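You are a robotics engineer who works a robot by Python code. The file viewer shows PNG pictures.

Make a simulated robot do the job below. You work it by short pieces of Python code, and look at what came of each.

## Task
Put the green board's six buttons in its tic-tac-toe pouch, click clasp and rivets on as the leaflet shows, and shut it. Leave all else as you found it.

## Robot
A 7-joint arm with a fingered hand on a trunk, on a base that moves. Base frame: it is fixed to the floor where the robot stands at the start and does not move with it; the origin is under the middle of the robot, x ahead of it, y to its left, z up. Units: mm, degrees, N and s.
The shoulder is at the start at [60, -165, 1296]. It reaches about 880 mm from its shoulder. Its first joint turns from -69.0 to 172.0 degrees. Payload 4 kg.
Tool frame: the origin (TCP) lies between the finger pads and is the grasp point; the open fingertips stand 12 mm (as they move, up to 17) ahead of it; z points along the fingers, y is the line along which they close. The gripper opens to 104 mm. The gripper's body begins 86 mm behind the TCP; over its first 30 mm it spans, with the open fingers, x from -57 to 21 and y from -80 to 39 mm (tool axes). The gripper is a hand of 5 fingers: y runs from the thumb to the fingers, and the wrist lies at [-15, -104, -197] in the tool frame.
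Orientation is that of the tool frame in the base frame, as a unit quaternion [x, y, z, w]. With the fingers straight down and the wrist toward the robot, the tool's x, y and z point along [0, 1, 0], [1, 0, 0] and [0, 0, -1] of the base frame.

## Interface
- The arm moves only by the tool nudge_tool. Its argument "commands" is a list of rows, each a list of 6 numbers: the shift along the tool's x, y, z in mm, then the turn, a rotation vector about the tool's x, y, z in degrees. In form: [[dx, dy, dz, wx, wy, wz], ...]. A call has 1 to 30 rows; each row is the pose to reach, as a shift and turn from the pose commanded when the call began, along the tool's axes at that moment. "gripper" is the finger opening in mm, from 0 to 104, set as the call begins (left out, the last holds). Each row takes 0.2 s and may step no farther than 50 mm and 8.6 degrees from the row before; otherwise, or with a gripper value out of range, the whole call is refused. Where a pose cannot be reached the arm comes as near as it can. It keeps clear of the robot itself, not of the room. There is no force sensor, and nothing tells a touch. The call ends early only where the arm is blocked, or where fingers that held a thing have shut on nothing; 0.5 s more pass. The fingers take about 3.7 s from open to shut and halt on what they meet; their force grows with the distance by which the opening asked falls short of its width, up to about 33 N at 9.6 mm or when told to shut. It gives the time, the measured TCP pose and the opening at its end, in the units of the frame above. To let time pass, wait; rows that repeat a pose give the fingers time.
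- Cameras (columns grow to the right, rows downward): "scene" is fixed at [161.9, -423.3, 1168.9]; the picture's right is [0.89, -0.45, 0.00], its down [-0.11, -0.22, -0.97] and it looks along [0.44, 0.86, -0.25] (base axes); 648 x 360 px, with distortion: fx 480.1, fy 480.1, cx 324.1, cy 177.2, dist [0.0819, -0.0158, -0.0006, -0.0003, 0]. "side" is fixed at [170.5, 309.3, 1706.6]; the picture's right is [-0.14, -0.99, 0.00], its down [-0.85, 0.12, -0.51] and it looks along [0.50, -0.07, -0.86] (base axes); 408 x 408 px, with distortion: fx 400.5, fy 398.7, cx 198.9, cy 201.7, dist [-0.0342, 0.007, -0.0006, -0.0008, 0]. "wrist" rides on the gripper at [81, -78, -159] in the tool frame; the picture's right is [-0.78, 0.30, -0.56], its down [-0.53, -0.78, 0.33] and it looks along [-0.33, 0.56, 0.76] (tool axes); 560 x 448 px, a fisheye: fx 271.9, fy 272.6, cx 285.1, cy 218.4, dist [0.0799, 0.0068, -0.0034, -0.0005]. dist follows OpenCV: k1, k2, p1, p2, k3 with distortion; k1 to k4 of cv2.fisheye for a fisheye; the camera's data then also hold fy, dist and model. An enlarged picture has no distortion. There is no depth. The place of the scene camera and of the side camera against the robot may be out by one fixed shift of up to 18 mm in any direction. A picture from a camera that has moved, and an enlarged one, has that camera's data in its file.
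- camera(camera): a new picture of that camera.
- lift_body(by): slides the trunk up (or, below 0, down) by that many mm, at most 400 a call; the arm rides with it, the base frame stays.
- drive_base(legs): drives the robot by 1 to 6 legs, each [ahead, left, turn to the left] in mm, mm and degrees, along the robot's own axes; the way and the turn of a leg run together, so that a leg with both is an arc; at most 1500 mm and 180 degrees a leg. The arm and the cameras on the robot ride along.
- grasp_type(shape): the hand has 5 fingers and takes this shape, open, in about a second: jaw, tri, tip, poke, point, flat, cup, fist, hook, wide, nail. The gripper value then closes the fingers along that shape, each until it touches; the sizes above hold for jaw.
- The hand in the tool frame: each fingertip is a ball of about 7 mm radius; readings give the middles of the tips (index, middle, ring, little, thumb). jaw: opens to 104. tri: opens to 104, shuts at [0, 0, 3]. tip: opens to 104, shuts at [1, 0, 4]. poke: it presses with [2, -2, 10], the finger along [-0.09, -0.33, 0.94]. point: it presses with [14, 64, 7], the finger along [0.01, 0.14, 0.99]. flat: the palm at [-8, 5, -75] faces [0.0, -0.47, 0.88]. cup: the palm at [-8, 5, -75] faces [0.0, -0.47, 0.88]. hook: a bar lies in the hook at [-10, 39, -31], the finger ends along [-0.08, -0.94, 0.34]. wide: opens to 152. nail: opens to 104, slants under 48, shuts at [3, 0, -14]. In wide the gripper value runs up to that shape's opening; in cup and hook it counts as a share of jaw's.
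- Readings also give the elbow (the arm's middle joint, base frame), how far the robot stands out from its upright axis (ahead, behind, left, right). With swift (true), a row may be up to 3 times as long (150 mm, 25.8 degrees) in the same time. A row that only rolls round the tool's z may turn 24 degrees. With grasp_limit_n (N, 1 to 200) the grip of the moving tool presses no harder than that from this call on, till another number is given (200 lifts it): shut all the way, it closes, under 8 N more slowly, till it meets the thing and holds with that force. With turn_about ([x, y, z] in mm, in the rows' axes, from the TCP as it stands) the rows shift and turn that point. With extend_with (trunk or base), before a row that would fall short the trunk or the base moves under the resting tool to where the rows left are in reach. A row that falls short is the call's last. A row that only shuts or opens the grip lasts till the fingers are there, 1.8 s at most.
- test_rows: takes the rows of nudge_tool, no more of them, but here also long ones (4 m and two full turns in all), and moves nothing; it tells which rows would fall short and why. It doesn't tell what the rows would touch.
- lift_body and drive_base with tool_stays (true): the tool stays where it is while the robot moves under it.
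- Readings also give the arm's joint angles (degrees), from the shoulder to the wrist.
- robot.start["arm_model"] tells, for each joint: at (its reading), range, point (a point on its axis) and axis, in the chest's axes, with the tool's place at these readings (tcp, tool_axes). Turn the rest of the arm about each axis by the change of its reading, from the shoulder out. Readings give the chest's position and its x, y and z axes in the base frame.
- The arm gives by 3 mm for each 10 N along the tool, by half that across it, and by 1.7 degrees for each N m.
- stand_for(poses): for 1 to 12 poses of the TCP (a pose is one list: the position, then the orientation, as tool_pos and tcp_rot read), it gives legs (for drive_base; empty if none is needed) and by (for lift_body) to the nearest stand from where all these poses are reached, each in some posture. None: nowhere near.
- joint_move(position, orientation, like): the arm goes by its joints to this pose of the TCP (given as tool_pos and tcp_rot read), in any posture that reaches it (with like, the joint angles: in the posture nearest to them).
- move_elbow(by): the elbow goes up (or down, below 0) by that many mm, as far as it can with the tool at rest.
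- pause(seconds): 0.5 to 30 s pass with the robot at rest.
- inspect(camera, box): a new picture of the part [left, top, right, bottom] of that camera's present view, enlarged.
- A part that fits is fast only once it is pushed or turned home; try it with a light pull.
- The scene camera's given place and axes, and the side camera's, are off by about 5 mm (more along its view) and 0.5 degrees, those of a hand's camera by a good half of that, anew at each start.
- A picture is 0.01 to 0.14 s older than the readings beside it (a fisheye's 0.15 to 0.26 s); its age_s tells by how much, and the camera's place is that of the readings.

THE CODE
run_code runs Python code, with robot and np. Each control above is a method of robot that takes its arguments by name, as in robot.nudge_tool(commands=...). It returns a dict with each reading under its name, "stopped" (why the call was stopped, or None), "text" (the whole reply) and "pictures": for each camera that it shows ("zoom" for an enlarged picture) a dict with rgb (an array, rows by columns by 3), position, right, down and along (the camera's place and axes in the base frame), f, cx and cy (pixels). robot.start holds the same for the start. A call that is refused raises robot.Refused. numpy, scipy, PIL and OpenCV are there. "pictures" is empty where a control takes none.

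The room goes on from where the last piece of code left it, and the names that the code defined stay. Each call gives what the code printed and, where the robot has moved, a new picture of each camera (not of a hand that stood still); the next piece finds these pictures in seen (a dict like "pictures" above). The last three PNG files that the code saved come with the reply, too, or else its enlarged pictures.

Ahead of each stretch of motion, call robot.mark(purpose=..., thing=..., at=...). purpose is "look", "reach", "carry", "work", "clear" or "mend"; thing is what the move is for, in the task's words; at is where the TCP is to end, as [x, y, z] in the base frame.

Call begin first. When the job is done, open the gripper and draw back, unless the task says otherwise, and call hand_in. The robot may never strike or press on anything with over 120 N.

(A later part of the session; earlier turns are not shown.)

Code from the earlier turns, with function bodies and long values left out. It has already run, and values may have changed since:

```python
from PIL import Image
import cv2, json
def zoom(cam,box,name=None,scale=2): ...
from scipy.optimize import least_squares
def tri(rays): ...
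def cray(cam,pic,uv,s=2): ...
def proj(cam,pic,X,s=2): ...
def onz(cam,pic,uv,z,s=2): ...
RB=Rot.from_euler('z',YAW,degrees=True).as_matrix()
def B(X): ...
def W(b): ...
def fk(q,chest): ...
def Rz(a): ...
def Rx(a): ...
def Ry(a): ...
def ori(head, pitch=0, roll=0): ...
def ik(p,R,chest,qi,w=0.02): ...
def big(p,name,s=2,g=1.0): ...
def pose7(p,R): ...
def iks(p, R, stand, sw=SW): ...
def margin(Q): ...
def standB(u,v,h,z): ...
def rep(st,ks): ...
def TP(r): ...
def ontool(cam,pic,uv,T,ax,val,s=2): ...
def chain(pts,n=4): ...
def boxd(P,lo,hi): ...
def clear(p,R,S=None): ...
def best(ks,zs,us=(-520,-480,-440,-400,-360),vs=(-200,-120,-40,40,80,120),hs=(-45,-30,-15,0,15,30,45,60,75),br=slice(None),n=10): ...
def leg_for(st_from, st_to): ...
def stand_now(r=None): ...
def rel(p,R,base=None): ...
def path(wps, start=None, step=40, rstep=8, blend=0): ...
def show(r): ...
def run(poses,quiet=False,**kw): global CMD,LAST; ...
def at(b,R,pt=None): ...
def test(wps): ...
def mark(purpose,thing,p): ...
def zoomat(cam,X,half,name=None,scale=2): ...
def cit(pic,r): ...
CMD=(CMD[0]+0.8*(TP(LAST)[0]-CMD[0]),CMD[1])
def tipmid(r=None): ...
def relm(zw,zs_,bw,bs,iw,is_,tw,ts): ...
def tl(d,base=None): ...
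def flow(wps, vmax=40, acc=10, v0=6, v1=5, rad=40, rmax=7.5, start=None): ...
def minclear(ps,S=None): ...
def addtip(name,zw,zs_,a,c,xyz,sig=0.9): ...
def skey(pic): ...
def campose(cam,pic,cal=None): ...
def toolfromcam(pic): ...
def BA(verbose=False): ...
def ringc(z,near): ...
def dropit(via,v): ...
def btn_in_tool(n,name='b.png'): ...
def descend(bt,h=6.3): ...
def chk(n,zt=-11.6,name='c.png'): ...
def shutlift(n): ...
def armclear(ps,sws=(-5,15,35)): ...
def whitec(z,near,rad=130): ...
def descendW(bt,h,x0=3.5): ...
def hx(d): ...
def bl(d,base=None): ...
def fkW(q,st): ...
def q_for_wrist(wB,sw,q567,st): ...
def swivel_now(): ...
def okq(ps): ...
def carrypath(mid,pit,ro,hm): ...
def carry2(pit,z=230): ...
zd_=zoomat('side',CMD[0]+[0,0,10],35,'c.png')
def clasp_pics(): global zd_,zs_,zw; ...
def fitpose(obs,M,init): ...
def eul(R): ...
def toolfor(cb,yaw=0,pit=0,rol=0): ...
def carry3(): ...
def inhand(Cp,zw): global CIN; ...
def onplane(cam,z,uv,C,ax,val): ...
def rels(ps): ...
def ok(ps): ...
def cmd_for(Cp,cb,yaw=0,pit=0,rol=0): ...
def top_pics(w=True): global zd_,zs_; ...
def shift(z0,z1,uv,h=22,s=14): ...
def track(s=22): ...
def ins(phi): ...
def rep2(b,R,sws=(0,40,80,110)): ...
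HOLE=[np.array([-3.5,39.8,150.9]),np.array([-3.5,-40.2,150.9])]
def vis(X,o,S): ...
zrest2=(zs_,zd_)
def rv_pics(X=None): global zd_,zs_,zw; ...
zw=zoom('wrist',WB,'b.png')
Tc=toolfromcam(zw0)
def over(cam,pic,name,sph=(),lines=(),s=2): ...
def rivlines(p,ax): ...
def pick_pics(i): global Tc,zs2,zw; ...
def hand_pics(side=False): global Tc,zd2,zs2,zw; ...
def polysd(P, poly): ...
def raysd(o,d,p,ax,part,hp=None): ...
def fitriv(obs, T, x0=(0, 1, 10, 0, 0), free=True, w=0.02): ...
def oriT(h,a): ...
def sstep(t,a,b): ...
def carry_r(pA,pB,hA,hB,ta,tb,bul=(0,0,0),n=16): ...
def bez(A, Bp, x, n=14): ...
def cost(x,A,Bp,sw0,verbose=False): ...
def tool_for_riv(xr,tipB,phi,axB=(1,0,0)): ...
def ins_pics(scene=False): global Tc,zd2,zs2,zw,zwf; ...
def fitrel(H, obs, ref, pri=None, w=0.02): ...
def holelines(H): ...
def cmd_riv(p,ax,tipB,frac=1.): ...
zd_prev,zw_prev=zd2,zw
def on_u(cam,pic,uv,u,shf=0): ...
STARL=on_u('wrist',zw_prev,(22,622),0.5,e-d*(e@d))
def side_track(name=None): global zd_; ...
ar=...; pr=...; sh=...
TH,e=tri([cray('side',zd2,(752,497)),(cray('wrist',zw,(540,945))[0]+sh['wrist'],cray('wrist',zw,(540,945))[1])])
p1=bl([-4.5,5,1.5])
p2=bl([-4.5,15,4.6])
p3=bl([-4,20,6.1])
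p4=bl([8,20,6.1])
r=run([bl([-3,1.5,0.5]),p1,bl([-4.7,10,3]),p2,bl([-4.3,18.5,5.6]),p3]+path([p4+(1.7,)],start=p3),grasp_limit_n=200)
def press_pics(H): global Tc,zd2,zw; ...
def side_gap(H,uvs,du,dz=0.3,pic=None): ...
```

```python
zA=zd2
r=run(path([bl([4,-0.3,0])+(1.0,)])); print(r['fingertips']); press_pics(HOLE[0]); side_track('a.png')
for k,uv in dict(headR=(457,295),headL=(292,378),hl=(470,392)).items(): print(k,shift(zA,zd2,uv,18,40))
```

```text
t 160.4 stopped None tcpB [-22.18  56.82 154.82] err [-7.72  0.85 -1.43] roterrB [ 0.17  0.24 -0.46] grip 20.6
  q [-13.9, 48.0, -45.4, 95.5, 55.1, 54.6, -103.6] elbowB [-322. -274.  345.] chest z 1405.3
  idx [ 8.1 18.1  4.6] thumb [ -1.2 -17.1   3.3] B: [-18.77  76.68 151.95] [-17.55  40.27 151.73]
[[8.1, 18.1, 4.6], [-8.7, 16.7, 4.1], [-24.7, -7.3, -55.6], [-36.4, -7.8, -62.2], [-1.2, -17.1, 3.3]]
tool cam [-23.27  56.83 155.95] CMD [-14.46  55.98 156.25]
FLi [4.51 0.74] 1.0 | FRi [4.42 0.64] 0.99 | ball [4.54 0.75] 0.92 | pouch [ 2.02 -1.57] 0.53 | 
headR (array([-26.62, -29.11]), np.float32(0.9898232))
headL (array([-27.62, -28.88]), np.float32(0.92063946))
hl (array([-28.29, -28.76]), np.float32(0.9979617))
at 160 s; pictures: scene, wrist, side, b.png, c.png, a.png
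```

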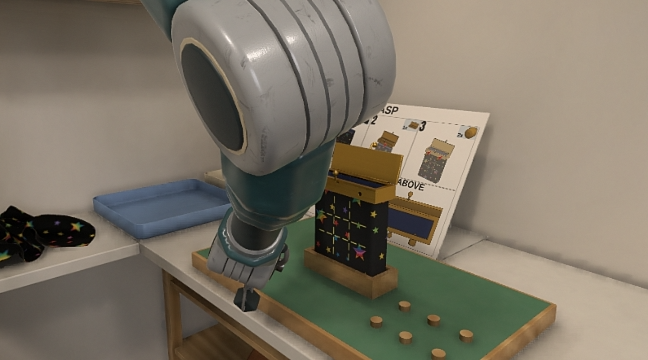

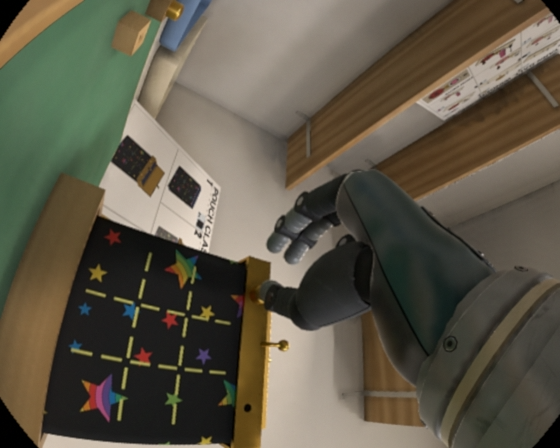

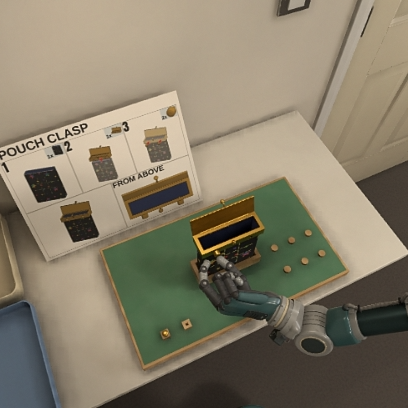

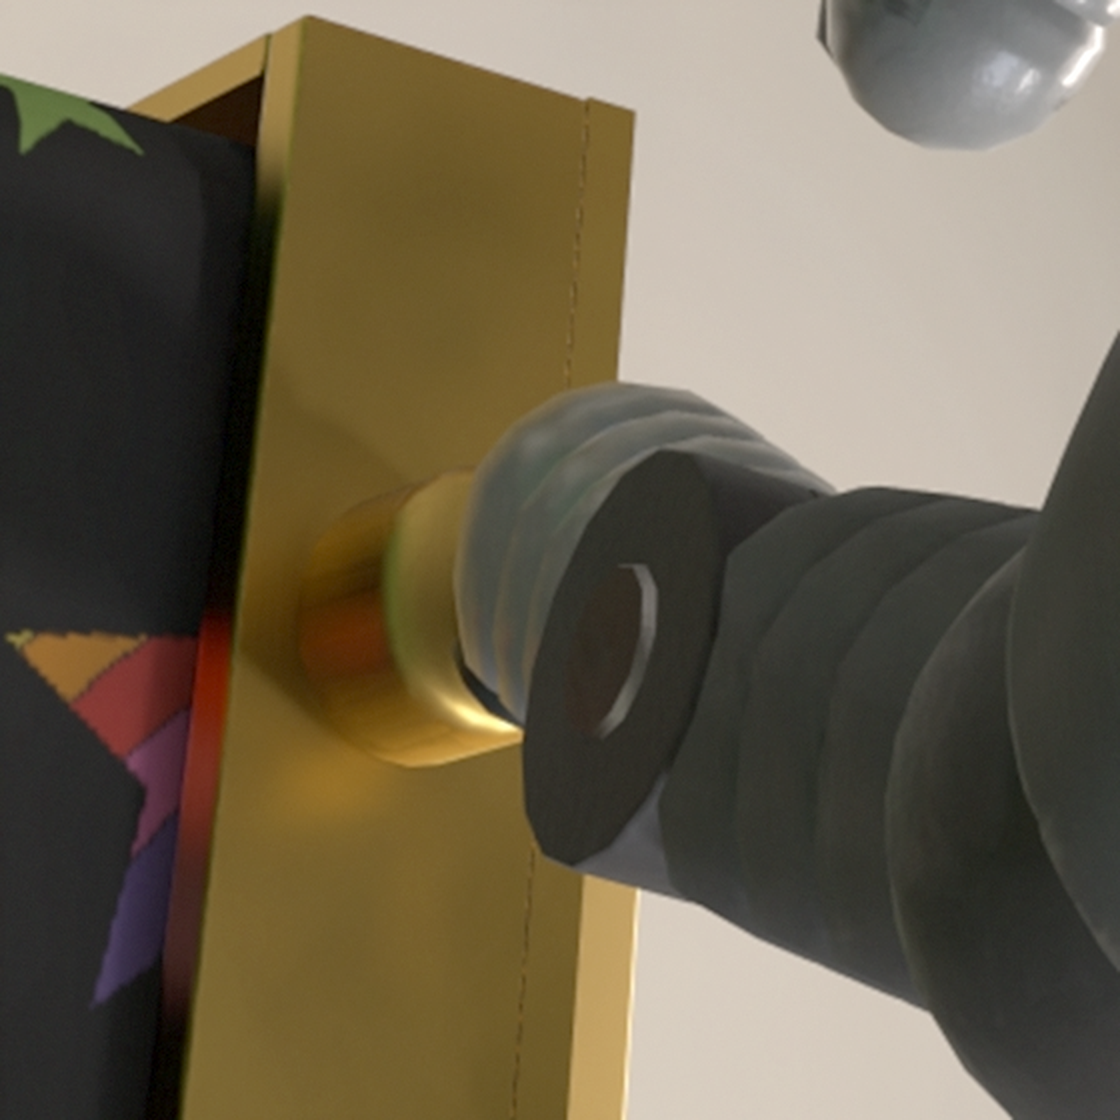

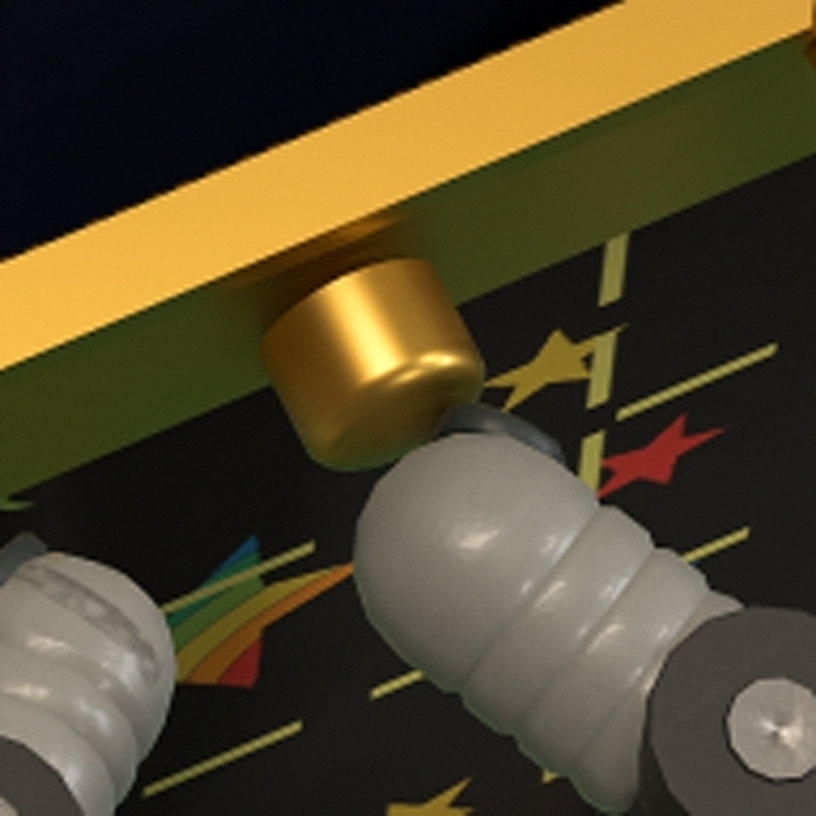

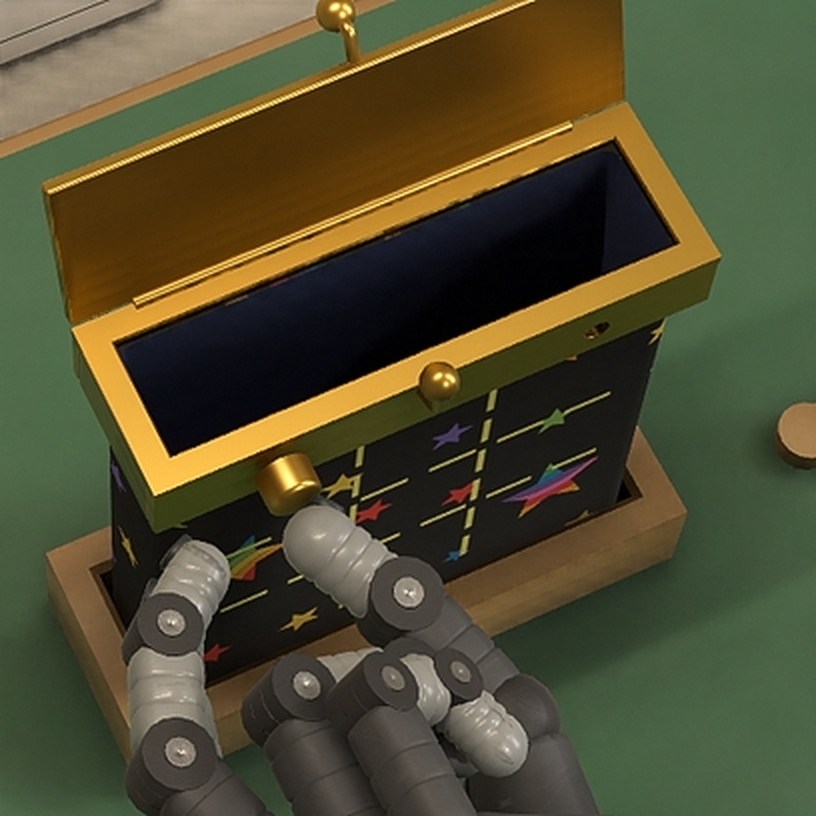

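```python
FLI=B(onz('side',zrest2[1],(183,469),W([0,0,162.4])[2])); print(FLI)
o,d=cray('wrist',zw_prev,(400,626)); e=W(HOLE[0])-o; CORN=on_u('wrist',zw_prev,(319,53),-3.4,e-d*(e@d)); print(CORN)
s_,q=shift(zrest2[1],zd_,(183,469),14,22); uvF=np.array([183,469])+s_; print(uvF,q)
pr,ar,sh=fitrel(HOLE[0],[('wrist',zw,'h',[(297,620),(308,550),(312,690),(360,747),(412,766),(470,756),(520,742),(400,487),(455,469)]),
 ('side',zd2,'h',[(262,351),(291,411),(430,261),(460,316),(484,371),(323,289),(383,262),(343,471),(308,445)])],dict(wrist=(zw,(306,15),CORN),side=(zd_,uvF,FLI)),pri=np.r_[HOLE[0]+[-1,0,0],0,0])
zl1=zoom('side',[112,172,180,240],'a.png'); zl2=zoom('scene',[380,190,452,256],'b.png')
```

```text
[  4.38  62.33 162.4 ]
[ -3.4   69.47 142.44]
[171.13 452.84] 0.99676627
wrist cam shift [-0.52  0.26  0.75]
side cam shift [-3.99 -1.   -1.4 ]
res [-0.    0.23 -0.07 -0.2  -0.27 -0.33 -0.42  0.05  0.1  -0.1  -0.42  0.28  0.05  0.33 -0.    0.1  -0.02 -0.28]
underside-hole [-1.71  0.13  0.01] tip-hole [ 8.58  0.3  -0.36] tilt left/up deg [ 0.96 -2.06]
in tool [  1.78 -19.53  16.99] [ 4.43 -4.31]
at 160 s; pictures: a.png, b.png
```

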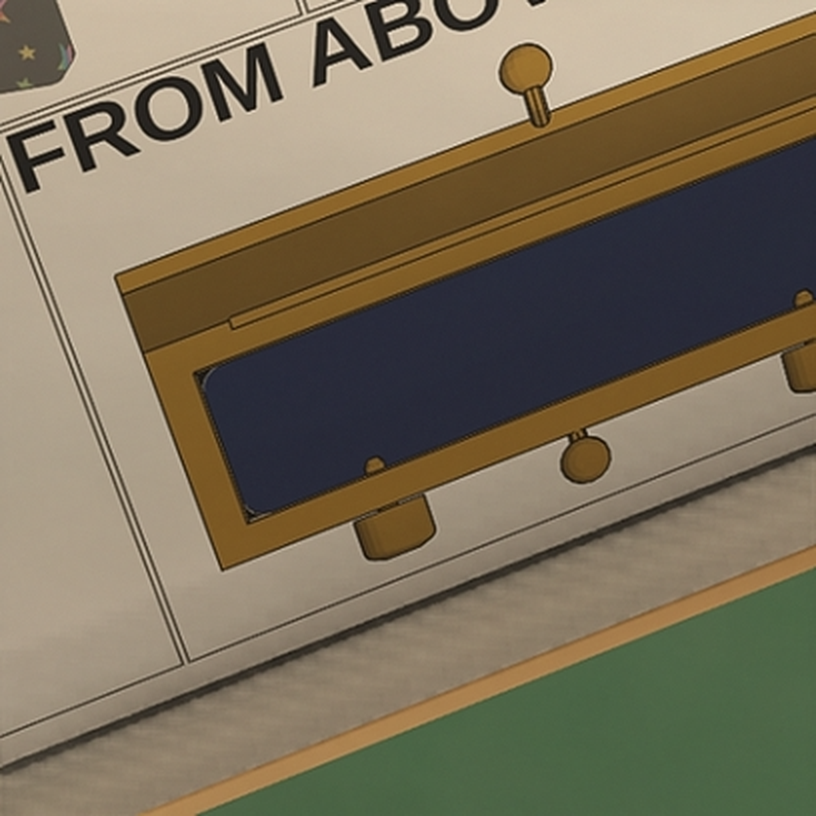

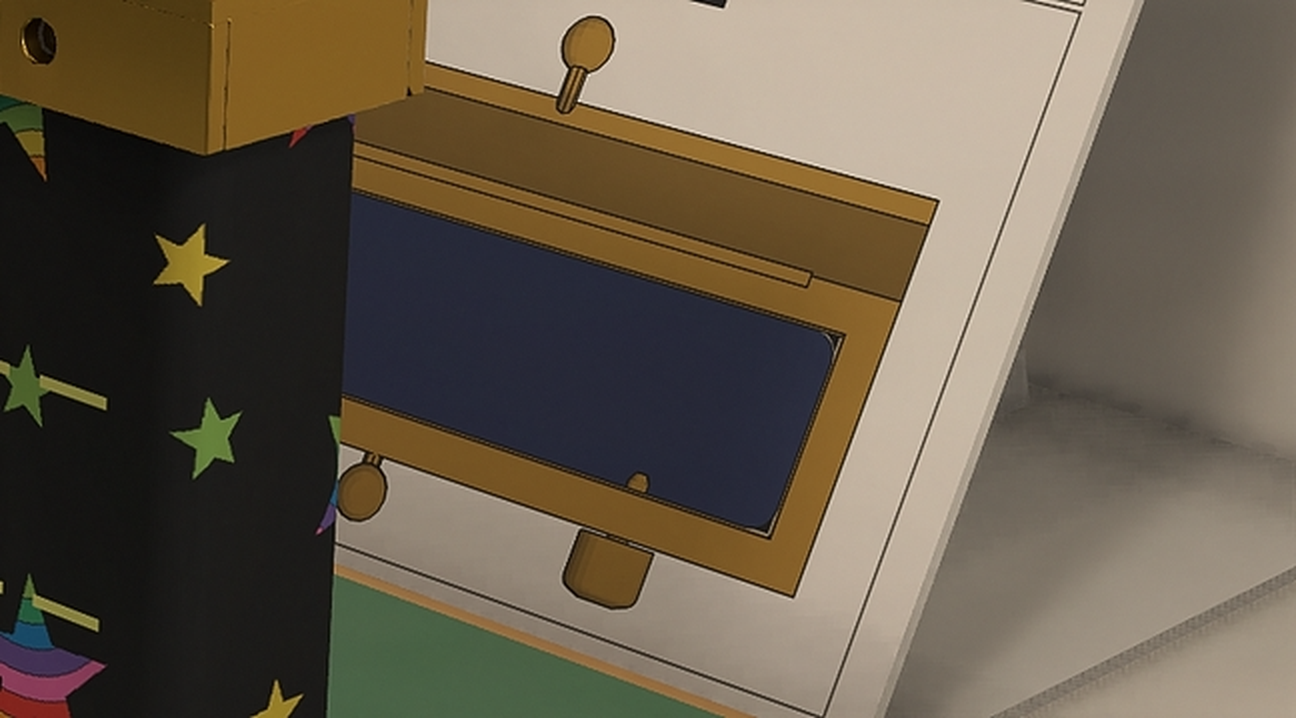

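```python
def clasplines():
    return [np.array([W([-3.5,v,z]) for v in (69.8,-70.2)]) for z in (141.9,162.4)]+[np.array([W([4.4,v,162.4]) for v in (62.3,-62.7)])]
over('side',zd2,'c.png',(),[L-sh['side'] for L in rivlines(pr,ar)+holelines(HOLE[0])[:1]+clasplines()])
over('wrist',zw,'b.png',(),[L-sh['wrist'] for L in rivlines(pr,ar)+holelines(HOLE[0])[:1]+clasplines()])
over('side',zd_prev,'a.png',(),holelines(HOLE[0])[:1]+clasplines())
```

```text
at 160 s; pictures: c.png, b.png, a.png
```

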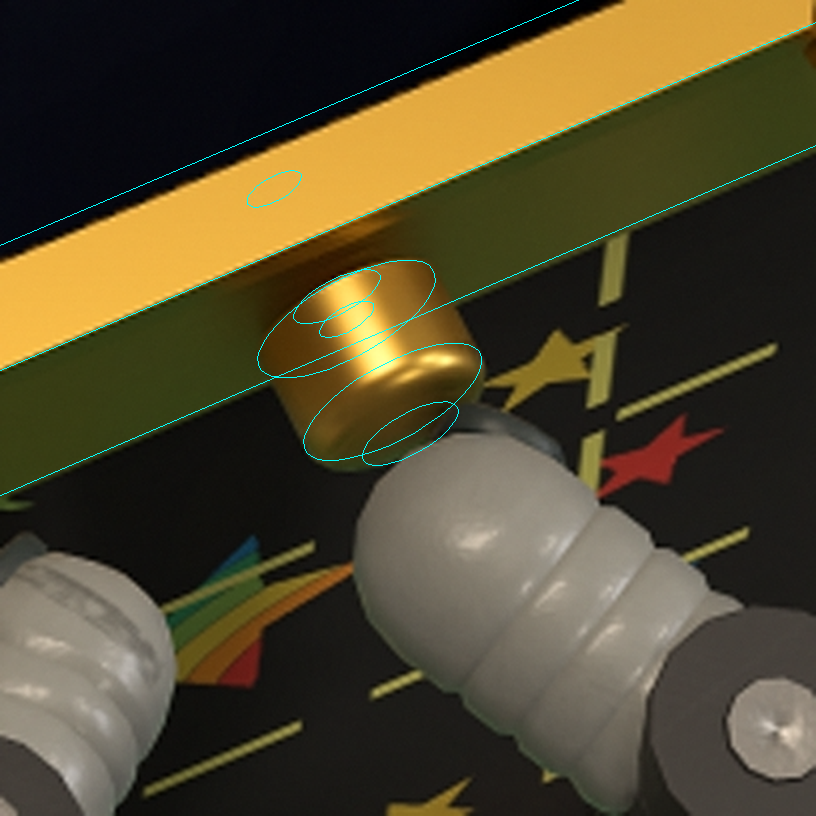

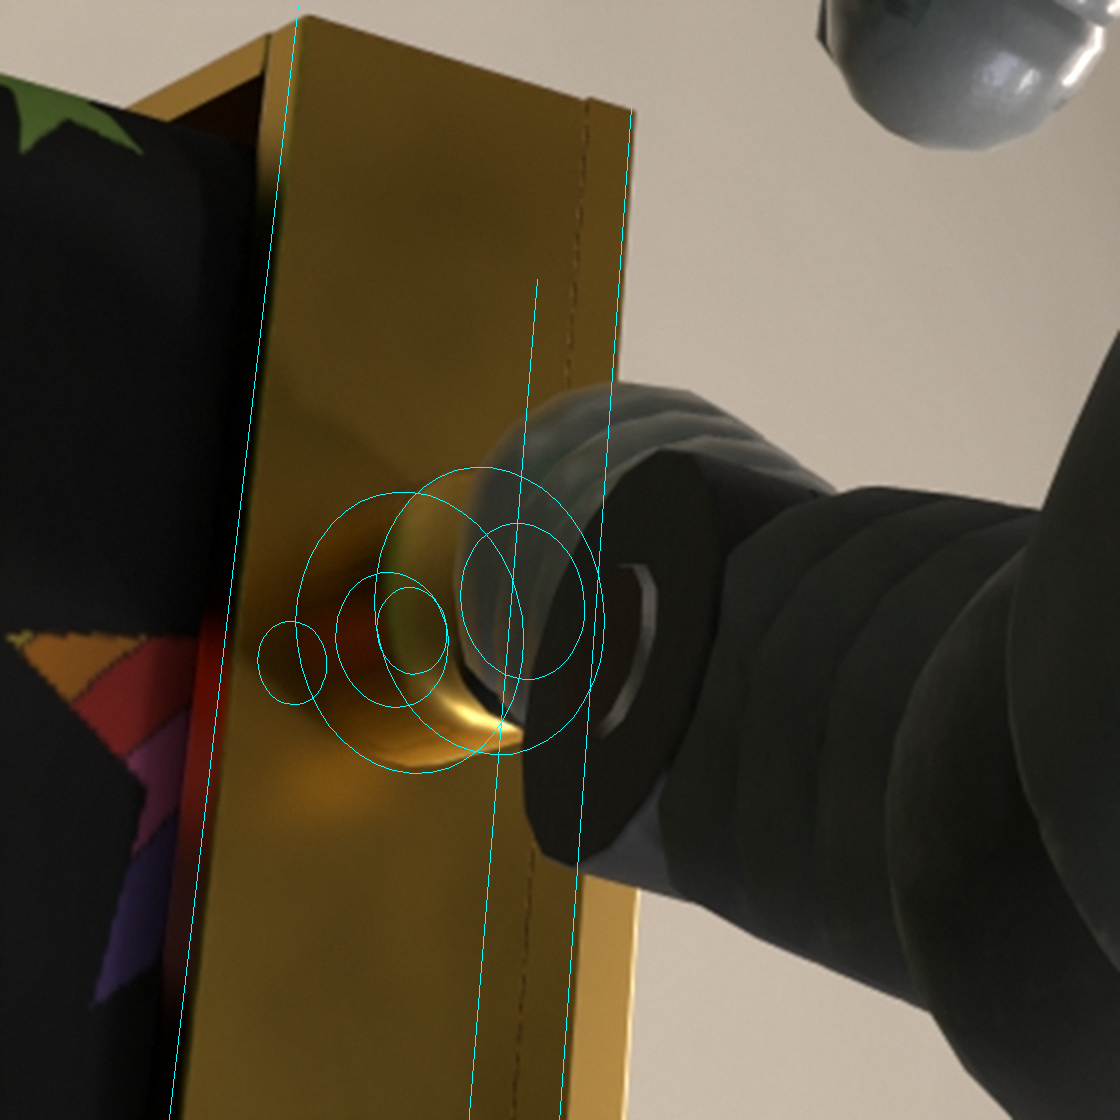

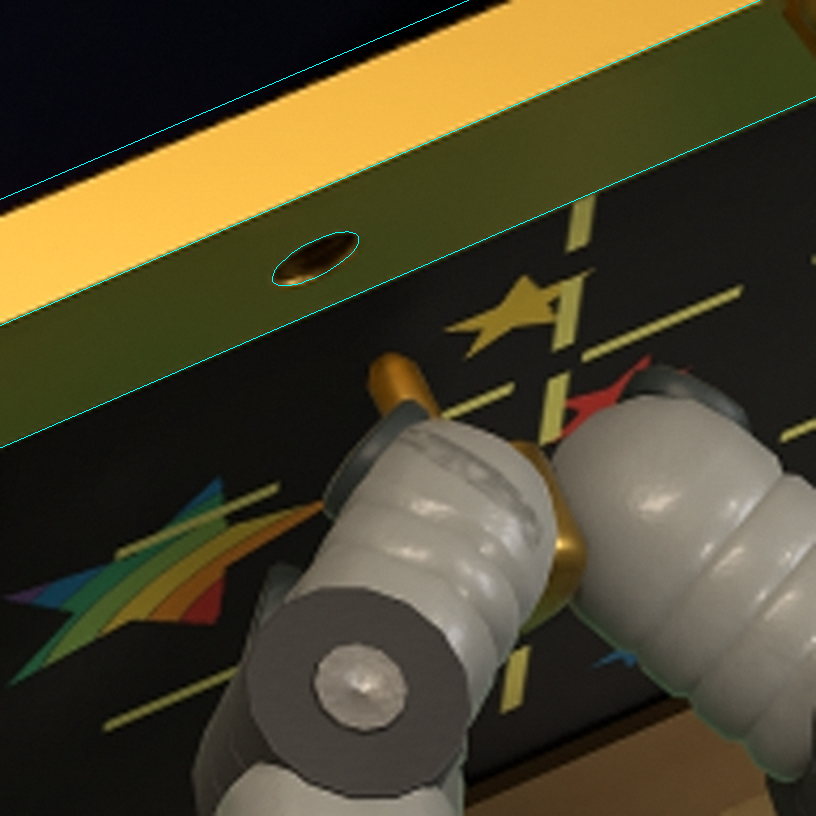

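```python
zl3=zoom('scene',[404,220,452,247],'a.png')
# homography from the four corners in zl2 -> mm
src=np.array([cray('scene',zl2,uv)[1] for uv in [(795,597),(901,301),(340,444),(353,139)]])
o=campose('scene',zl3)[0]
# leaflet plane
n=RB@np.array([-258,0,148.]); n/=np.linalg.norm(n); P0=W([215,0,-23]); X=np.array([o+d*((P0-o)@n)/(d@n) for d in src])
ey=X[1]-X[0]; sc=np.linalg.norm(ey)/44.2; ey/=np.linalg.norm(ey); ex=X[0]-X[2]; ex/=np.linalg.norm(ex); print(sc,ex@ey)
gx,gy=np.meshgrid(np.arange(-45,3,0.04),np.arange(15,-13,-0.04)); G=X[0]+sc*(gx[...,None]*ex+gy[...,None]*ey)
uv=proj('scene',zl3,G.reshape(-1,3),1).reshape(gx.shape+(2,)).astype(np.float32)
im=cv2.remap(zl3['rgb'],uv[...,0],uv[...,1],cv2.INTER_CUBIC); Image.fromarray(im).save('b.png')
```

```text
1.2427407581069516 -0.0037113033322891424
at 160 s; pictures: a.png, b.png
```

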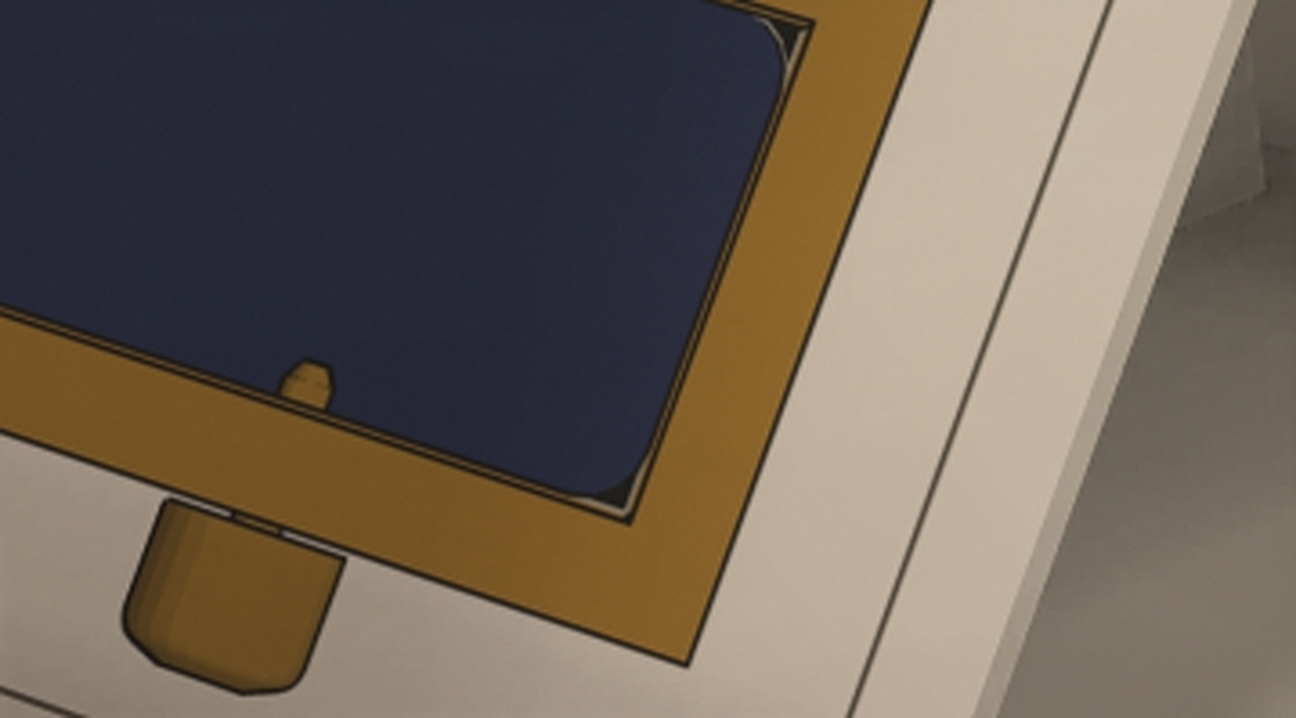

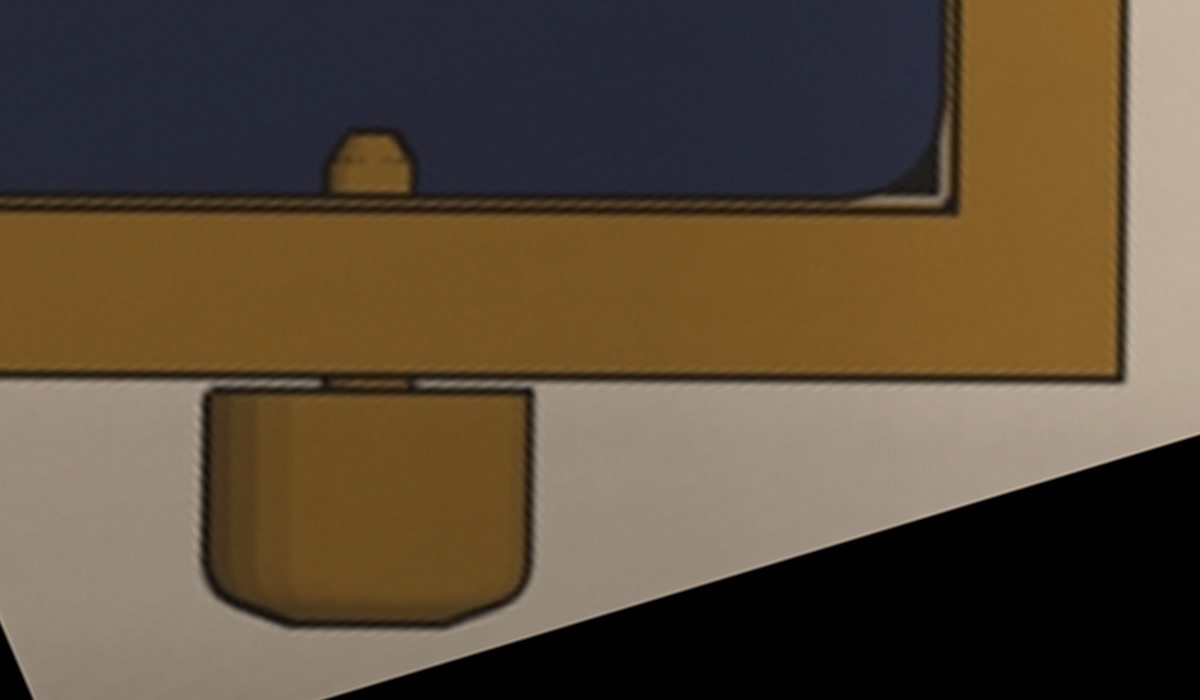

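```python
def raysd(o,d,p,ax,part,hp=None):
    s=(p-o)@d+np.linspace(-18,18,721); X=o+s[:,None]*d-p; h=X@ax; r=np.linalg.norm(X-h[:,None]*ax,axis=1)
    if part=='h': return polysd(np.c_[r,-h],[(0,0),(6.45,0),(6.45,7.1),(5.9,8.2),(3.2,9.3),(0,9.3)]).min()
    return polysd(np.c_[r,h],[(0,-1),(1.75,-1),(1.75,9.2),(1.0,10.4),(0,10.4)]).min()
SL=10.4
def rivlines(p,ax):
    ax=ax/np.linalg.norm(ax); a=np.cross(ax,[0.3,0.5,0.81]); a/=np.linalg.norm(a); b=np.cross(ax,a); t=np.linspace(0,2*np.pi,41)[:,None]
    return [p+ax*h+r*(np.cos(t)*a+np.sin(t)*b) for h,r in [(0,6.45),(-7.1,6.45),(-9.3,3.2),(9.2,1.75)]]
zB=zd2; zwB=zw; PRESS1=CMD
r=run([bl([-d,0,0]) for d in (2,5,9,12,14)]); print(r['fingertips']); press_pics(HOLE[0]); side_track()
zs_=zoom('scene',[283,135,419,211],'a.png')
for k,uv in dict(hR=(718,563),corner=(864,660),starR=(705,650),line=(626,695),sidestar=(945,645),backc=(1050,600)).items(): print(k,shift(zrest2[0],zs_,uv,12,24))
```

```text
t 161.8 stopped None tcpB [-28.53  57.57 155.82] err [-0.07  1.59 -0.43] roterrB [ 0.12 -0.12 -0.19] grip 22.0
  q [-15.0, 48.1, -45.4, 96.3, 54.6, 55.2, -104.2] elbowB [-323. -272.  344.] chest z 1406.6
  idx [ 8.1 18.1  4.6] thumb [  0.3 -18.1   3.3] B: [-25.19  77.44 152.96] [-23.65  40.47 151.07]
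[[8.1, 18.1, 4.6], [-8.7, 16.7, 4.1], [-24.7, -7.3, -55.6], [-36.4, -7.8, -62.2], [0.3, -18.1, 3.3]]
tool cam [-28.42  57.02 155.23] CMD [-28.46  55.98 156.25]
FLi [2.03 0.76] 0.99 | FRi [2.11 0.81] 0.99 | ball [2.17 0.71] 0.96 | pouch [-2.69  4.04] 0.3 | 
hR (array([ 5.71, -2.61]), np.float32(0.7780876))
corner (array([ 5.67, -3.35]), np.float32(0.9848996))
starR (array([ 4.77, -3.  ]), np.float32(0.9893185))
line (array([ 4.26, -3.17]), np.float32(0.9895281))
sidestar (array([ 4.19, -2.87]), np.float32(0.98438907))
backc (array([5.49, 0.88]), np.float32(0.674835))
at 162 s; pictures: scene, wrist, side, b.png, c.png, a.png
```

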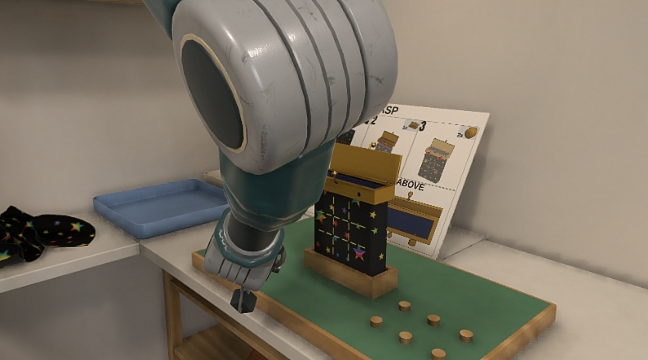

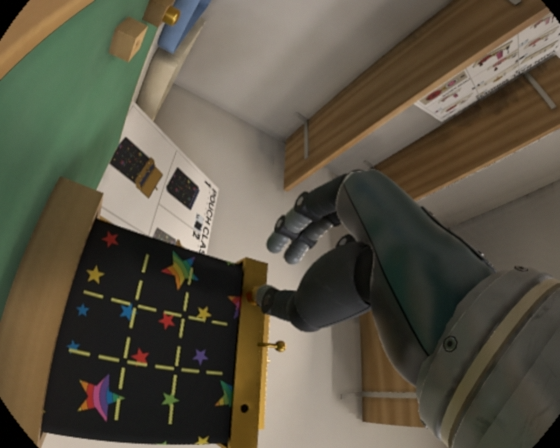

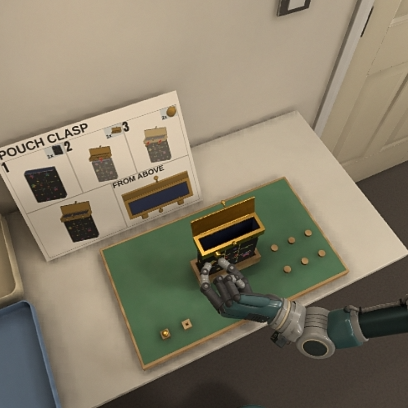

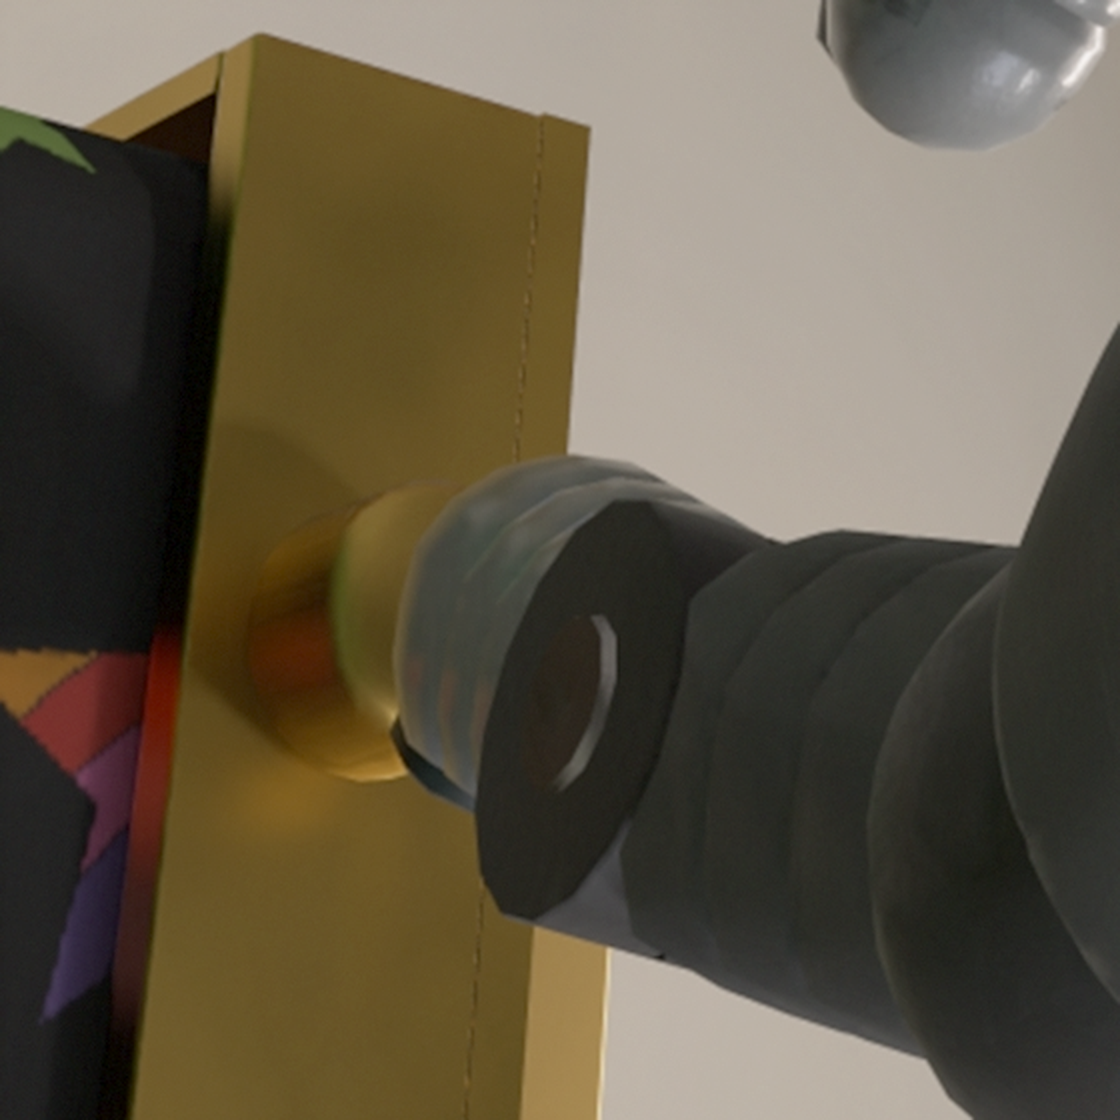

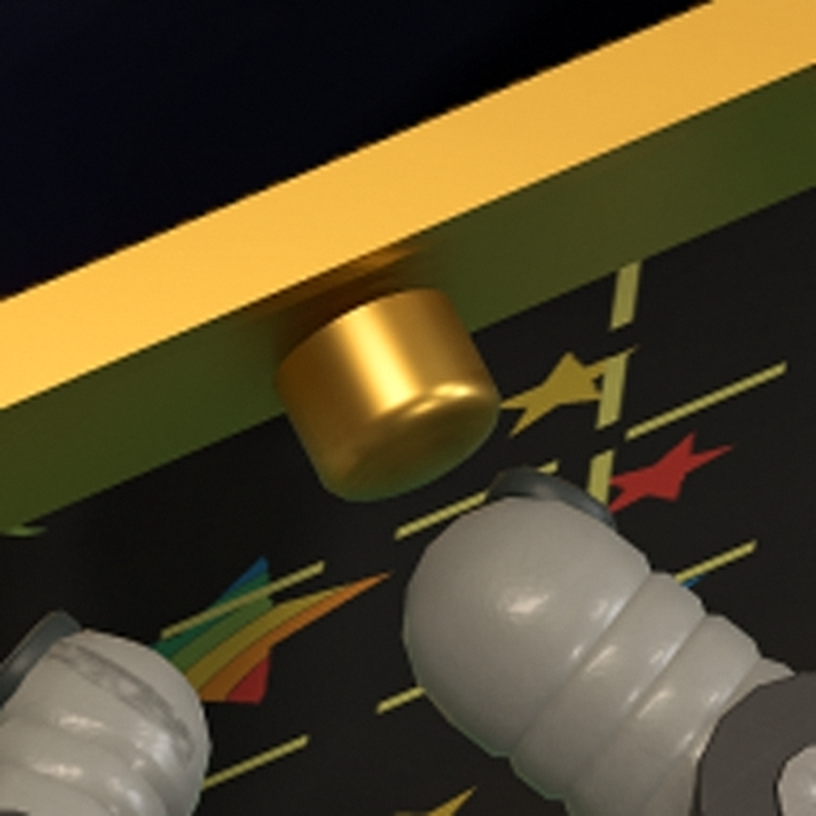

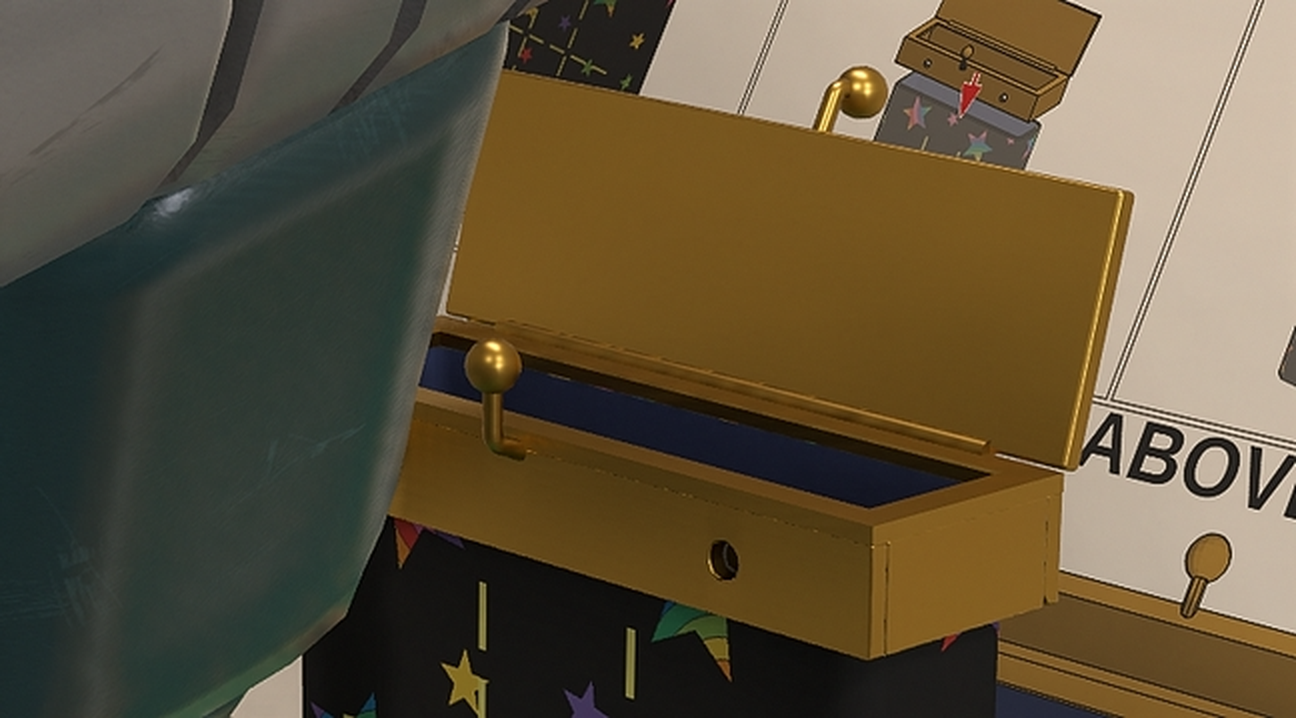

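```python
from scipy.ndimage import map_coordinates, gaussian_filter
def edge_near(pic,uv,nrm,L=9,sig=0.8):
    # strongest colour step along the normal; coordinates of the 2x picture
    key=id(pic)
    if key not in _EC: _EC[key]=(pic,gaussian_filter(pic['rgb'].astype(float),(sig,sig,0)))
    im=_EC[key][1]; t=np.arange(-L,L+.01,0.25); tg=np.array([-nrm[1],nrm[0]]); v=0
    for k in (-3,0,3):
        P=(np.array(uv)+k*tg+t[:,None]*np.array(nrm)+.5)/2-.5; v=v+np.array([map_coordinates(im[...,c],[P[:,1],P[:,0]],order=3,prefilter=False) for c in range(3)]).T/3
    g=np.linalg.norm(np.gradient(v,axis=0),axis=1); i=g.argmax(); return np.array(uv)+t[i]*np.array(nrm),g[i]*4,(0<i<len(t)-1)
_EC={}
def riv_outline(cam,pic,p,ax,n=40):
    a=np.cross(ax,[0.3,0.5,0.81]); a/=np.linalg.norm(a); b=np.cross(ax,a); t=np.linspace(0,2*np.pi,120)[:,None]
    X=np.vstack([p-ax*h+r*(np.cos(t)*a+np.sin(t)*b) for r,h in [(6.45,0),(6.45,7.1),(5.9,8.2),(3.2,9.3)]])
    hl=cv2.convexHull(proj(cam,pic,X).astype(np.float32))[:,0].astype(float); hl=np.vstack([hl,hl[:1]]); s=np.r_[0,np.cumsum(np.linalg.norm(np.diff(hl,axis=0),axis=1))]
    f=lambda q:np.c_[np.interp(q%s[-1],s,hl[:,0]),np.interp(q%s[-1],s,hl[:,1])]; q=np.linspace(0,s[-1],n,endpoint=False); T=f(q+2)-f(q-2); T/=np.linalg.norm(T,axis=1)[:,None]
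    return f(q),np.c_[T[:,1],-T[:,0]]
def side_auto(pic,H,du,dv,g0=1.3,name=None):
    out=[]
    for z in (162.4,141.9):
        us=[]
        for v in np.r_[np.arange(-18,-9,2),np.arange(10,19,2)]+H[1]:
            a,b=proj('side',pic,[W([-3.5+du,v,z]),W([-3.5+du,v+1,z])]); t=(b-a)/np.linalg.norm(b-a); uv,g,okk=edge_near(pic,a,[t[1],-t[0]],16)
            if okk: us.append(B(onz('side',pic,uv,W([0,0,z])[2]))[0])
        out.append(np.median(us))
    uf=out[0]*0.44+out[1]*0.56
    def pa(x): return W([uf-x[0],H[1]+dv+x[1],H[2]]),RB@np.array([np.cos(np.radians(x[2])),np.sin(np.radians(x[2])),0])
    x=np.array([g0,0,0.])
    for L in (14,7):
        P,N=riv_outline('side',pic,*pa(x)); E_=[edge_near(pic,a,b,L) for a,b in zip(P,N)]; rs=[cray('side',pic,e[0]) for e in E_ if e[2] and e[1]>2]
        s=least_squares(lambda x:[raysd(o,d,*pa(x),'h') for o,d in rs],x,loss='soft_l1',f_scale=0.1); x=s.x
    print('face u',np.round(out,2),'gap, v, yaw',x,'n',len(rs),'rms',s.fun.std().round(3),'mean',s.fun.mean().round(3))
    if name: over('side',pic,name,(),rivlines(*pa(x)))
    return x
side_auto(zA,HOLE[0],1.95,0.08); side_auto(zB,HOLE[0],4.5,0.74); side_auto(zd2,HOLE[0],2.03,0.76,name='c.png');
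```

```text
face u [-1.57 -1.91] gap, v, yaw [ 1.21 -0.18 -0.24] n 38 rms 0.105 mean 0.044
face u [1.03 0.68] gap, v, yaw [ 1.21 -0.09 -0.14] n 37 rms 0.081 mean 0.049
face u [-1.44 -1.5 ] gap, v, yaw [ 1.27 -0.1  -0.69] n 40 rms 0.035 mean 0.031
at 162 s; pictures: c.png
```

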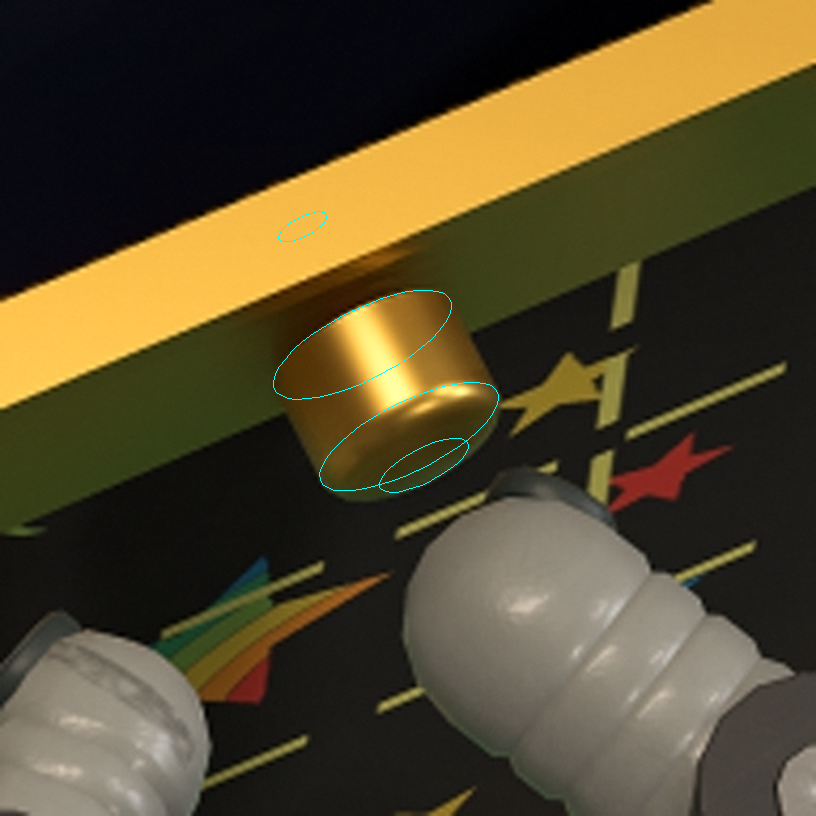

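```python
def gam(pic,name,g=0.5,crop=None,s=2):
    a=pic['rgb'].astype(float)/255; im=Image.fromarray((255*np.clip(a**g,0,1)).astype(np.uint8))
    if crop: im=im.crop(crop)
    im.resize((im.width*s,im.height*s),Image.LANCZOS).save(name)
DB=np.array([2.05,0.78,0])
zhs=zoomat('scene',W(HOLE[1]+DB),20); gam(zhs,'a.png')
zhw=zoomat('wrist',W(HOLE[1]+DB),30); gam(zhw,'b.png')
gam(zw_prev,'c.png',0.45,(130,240,280,390),6)
```

```text
at 162 s; pictures: a.png, b.png, c.png
```

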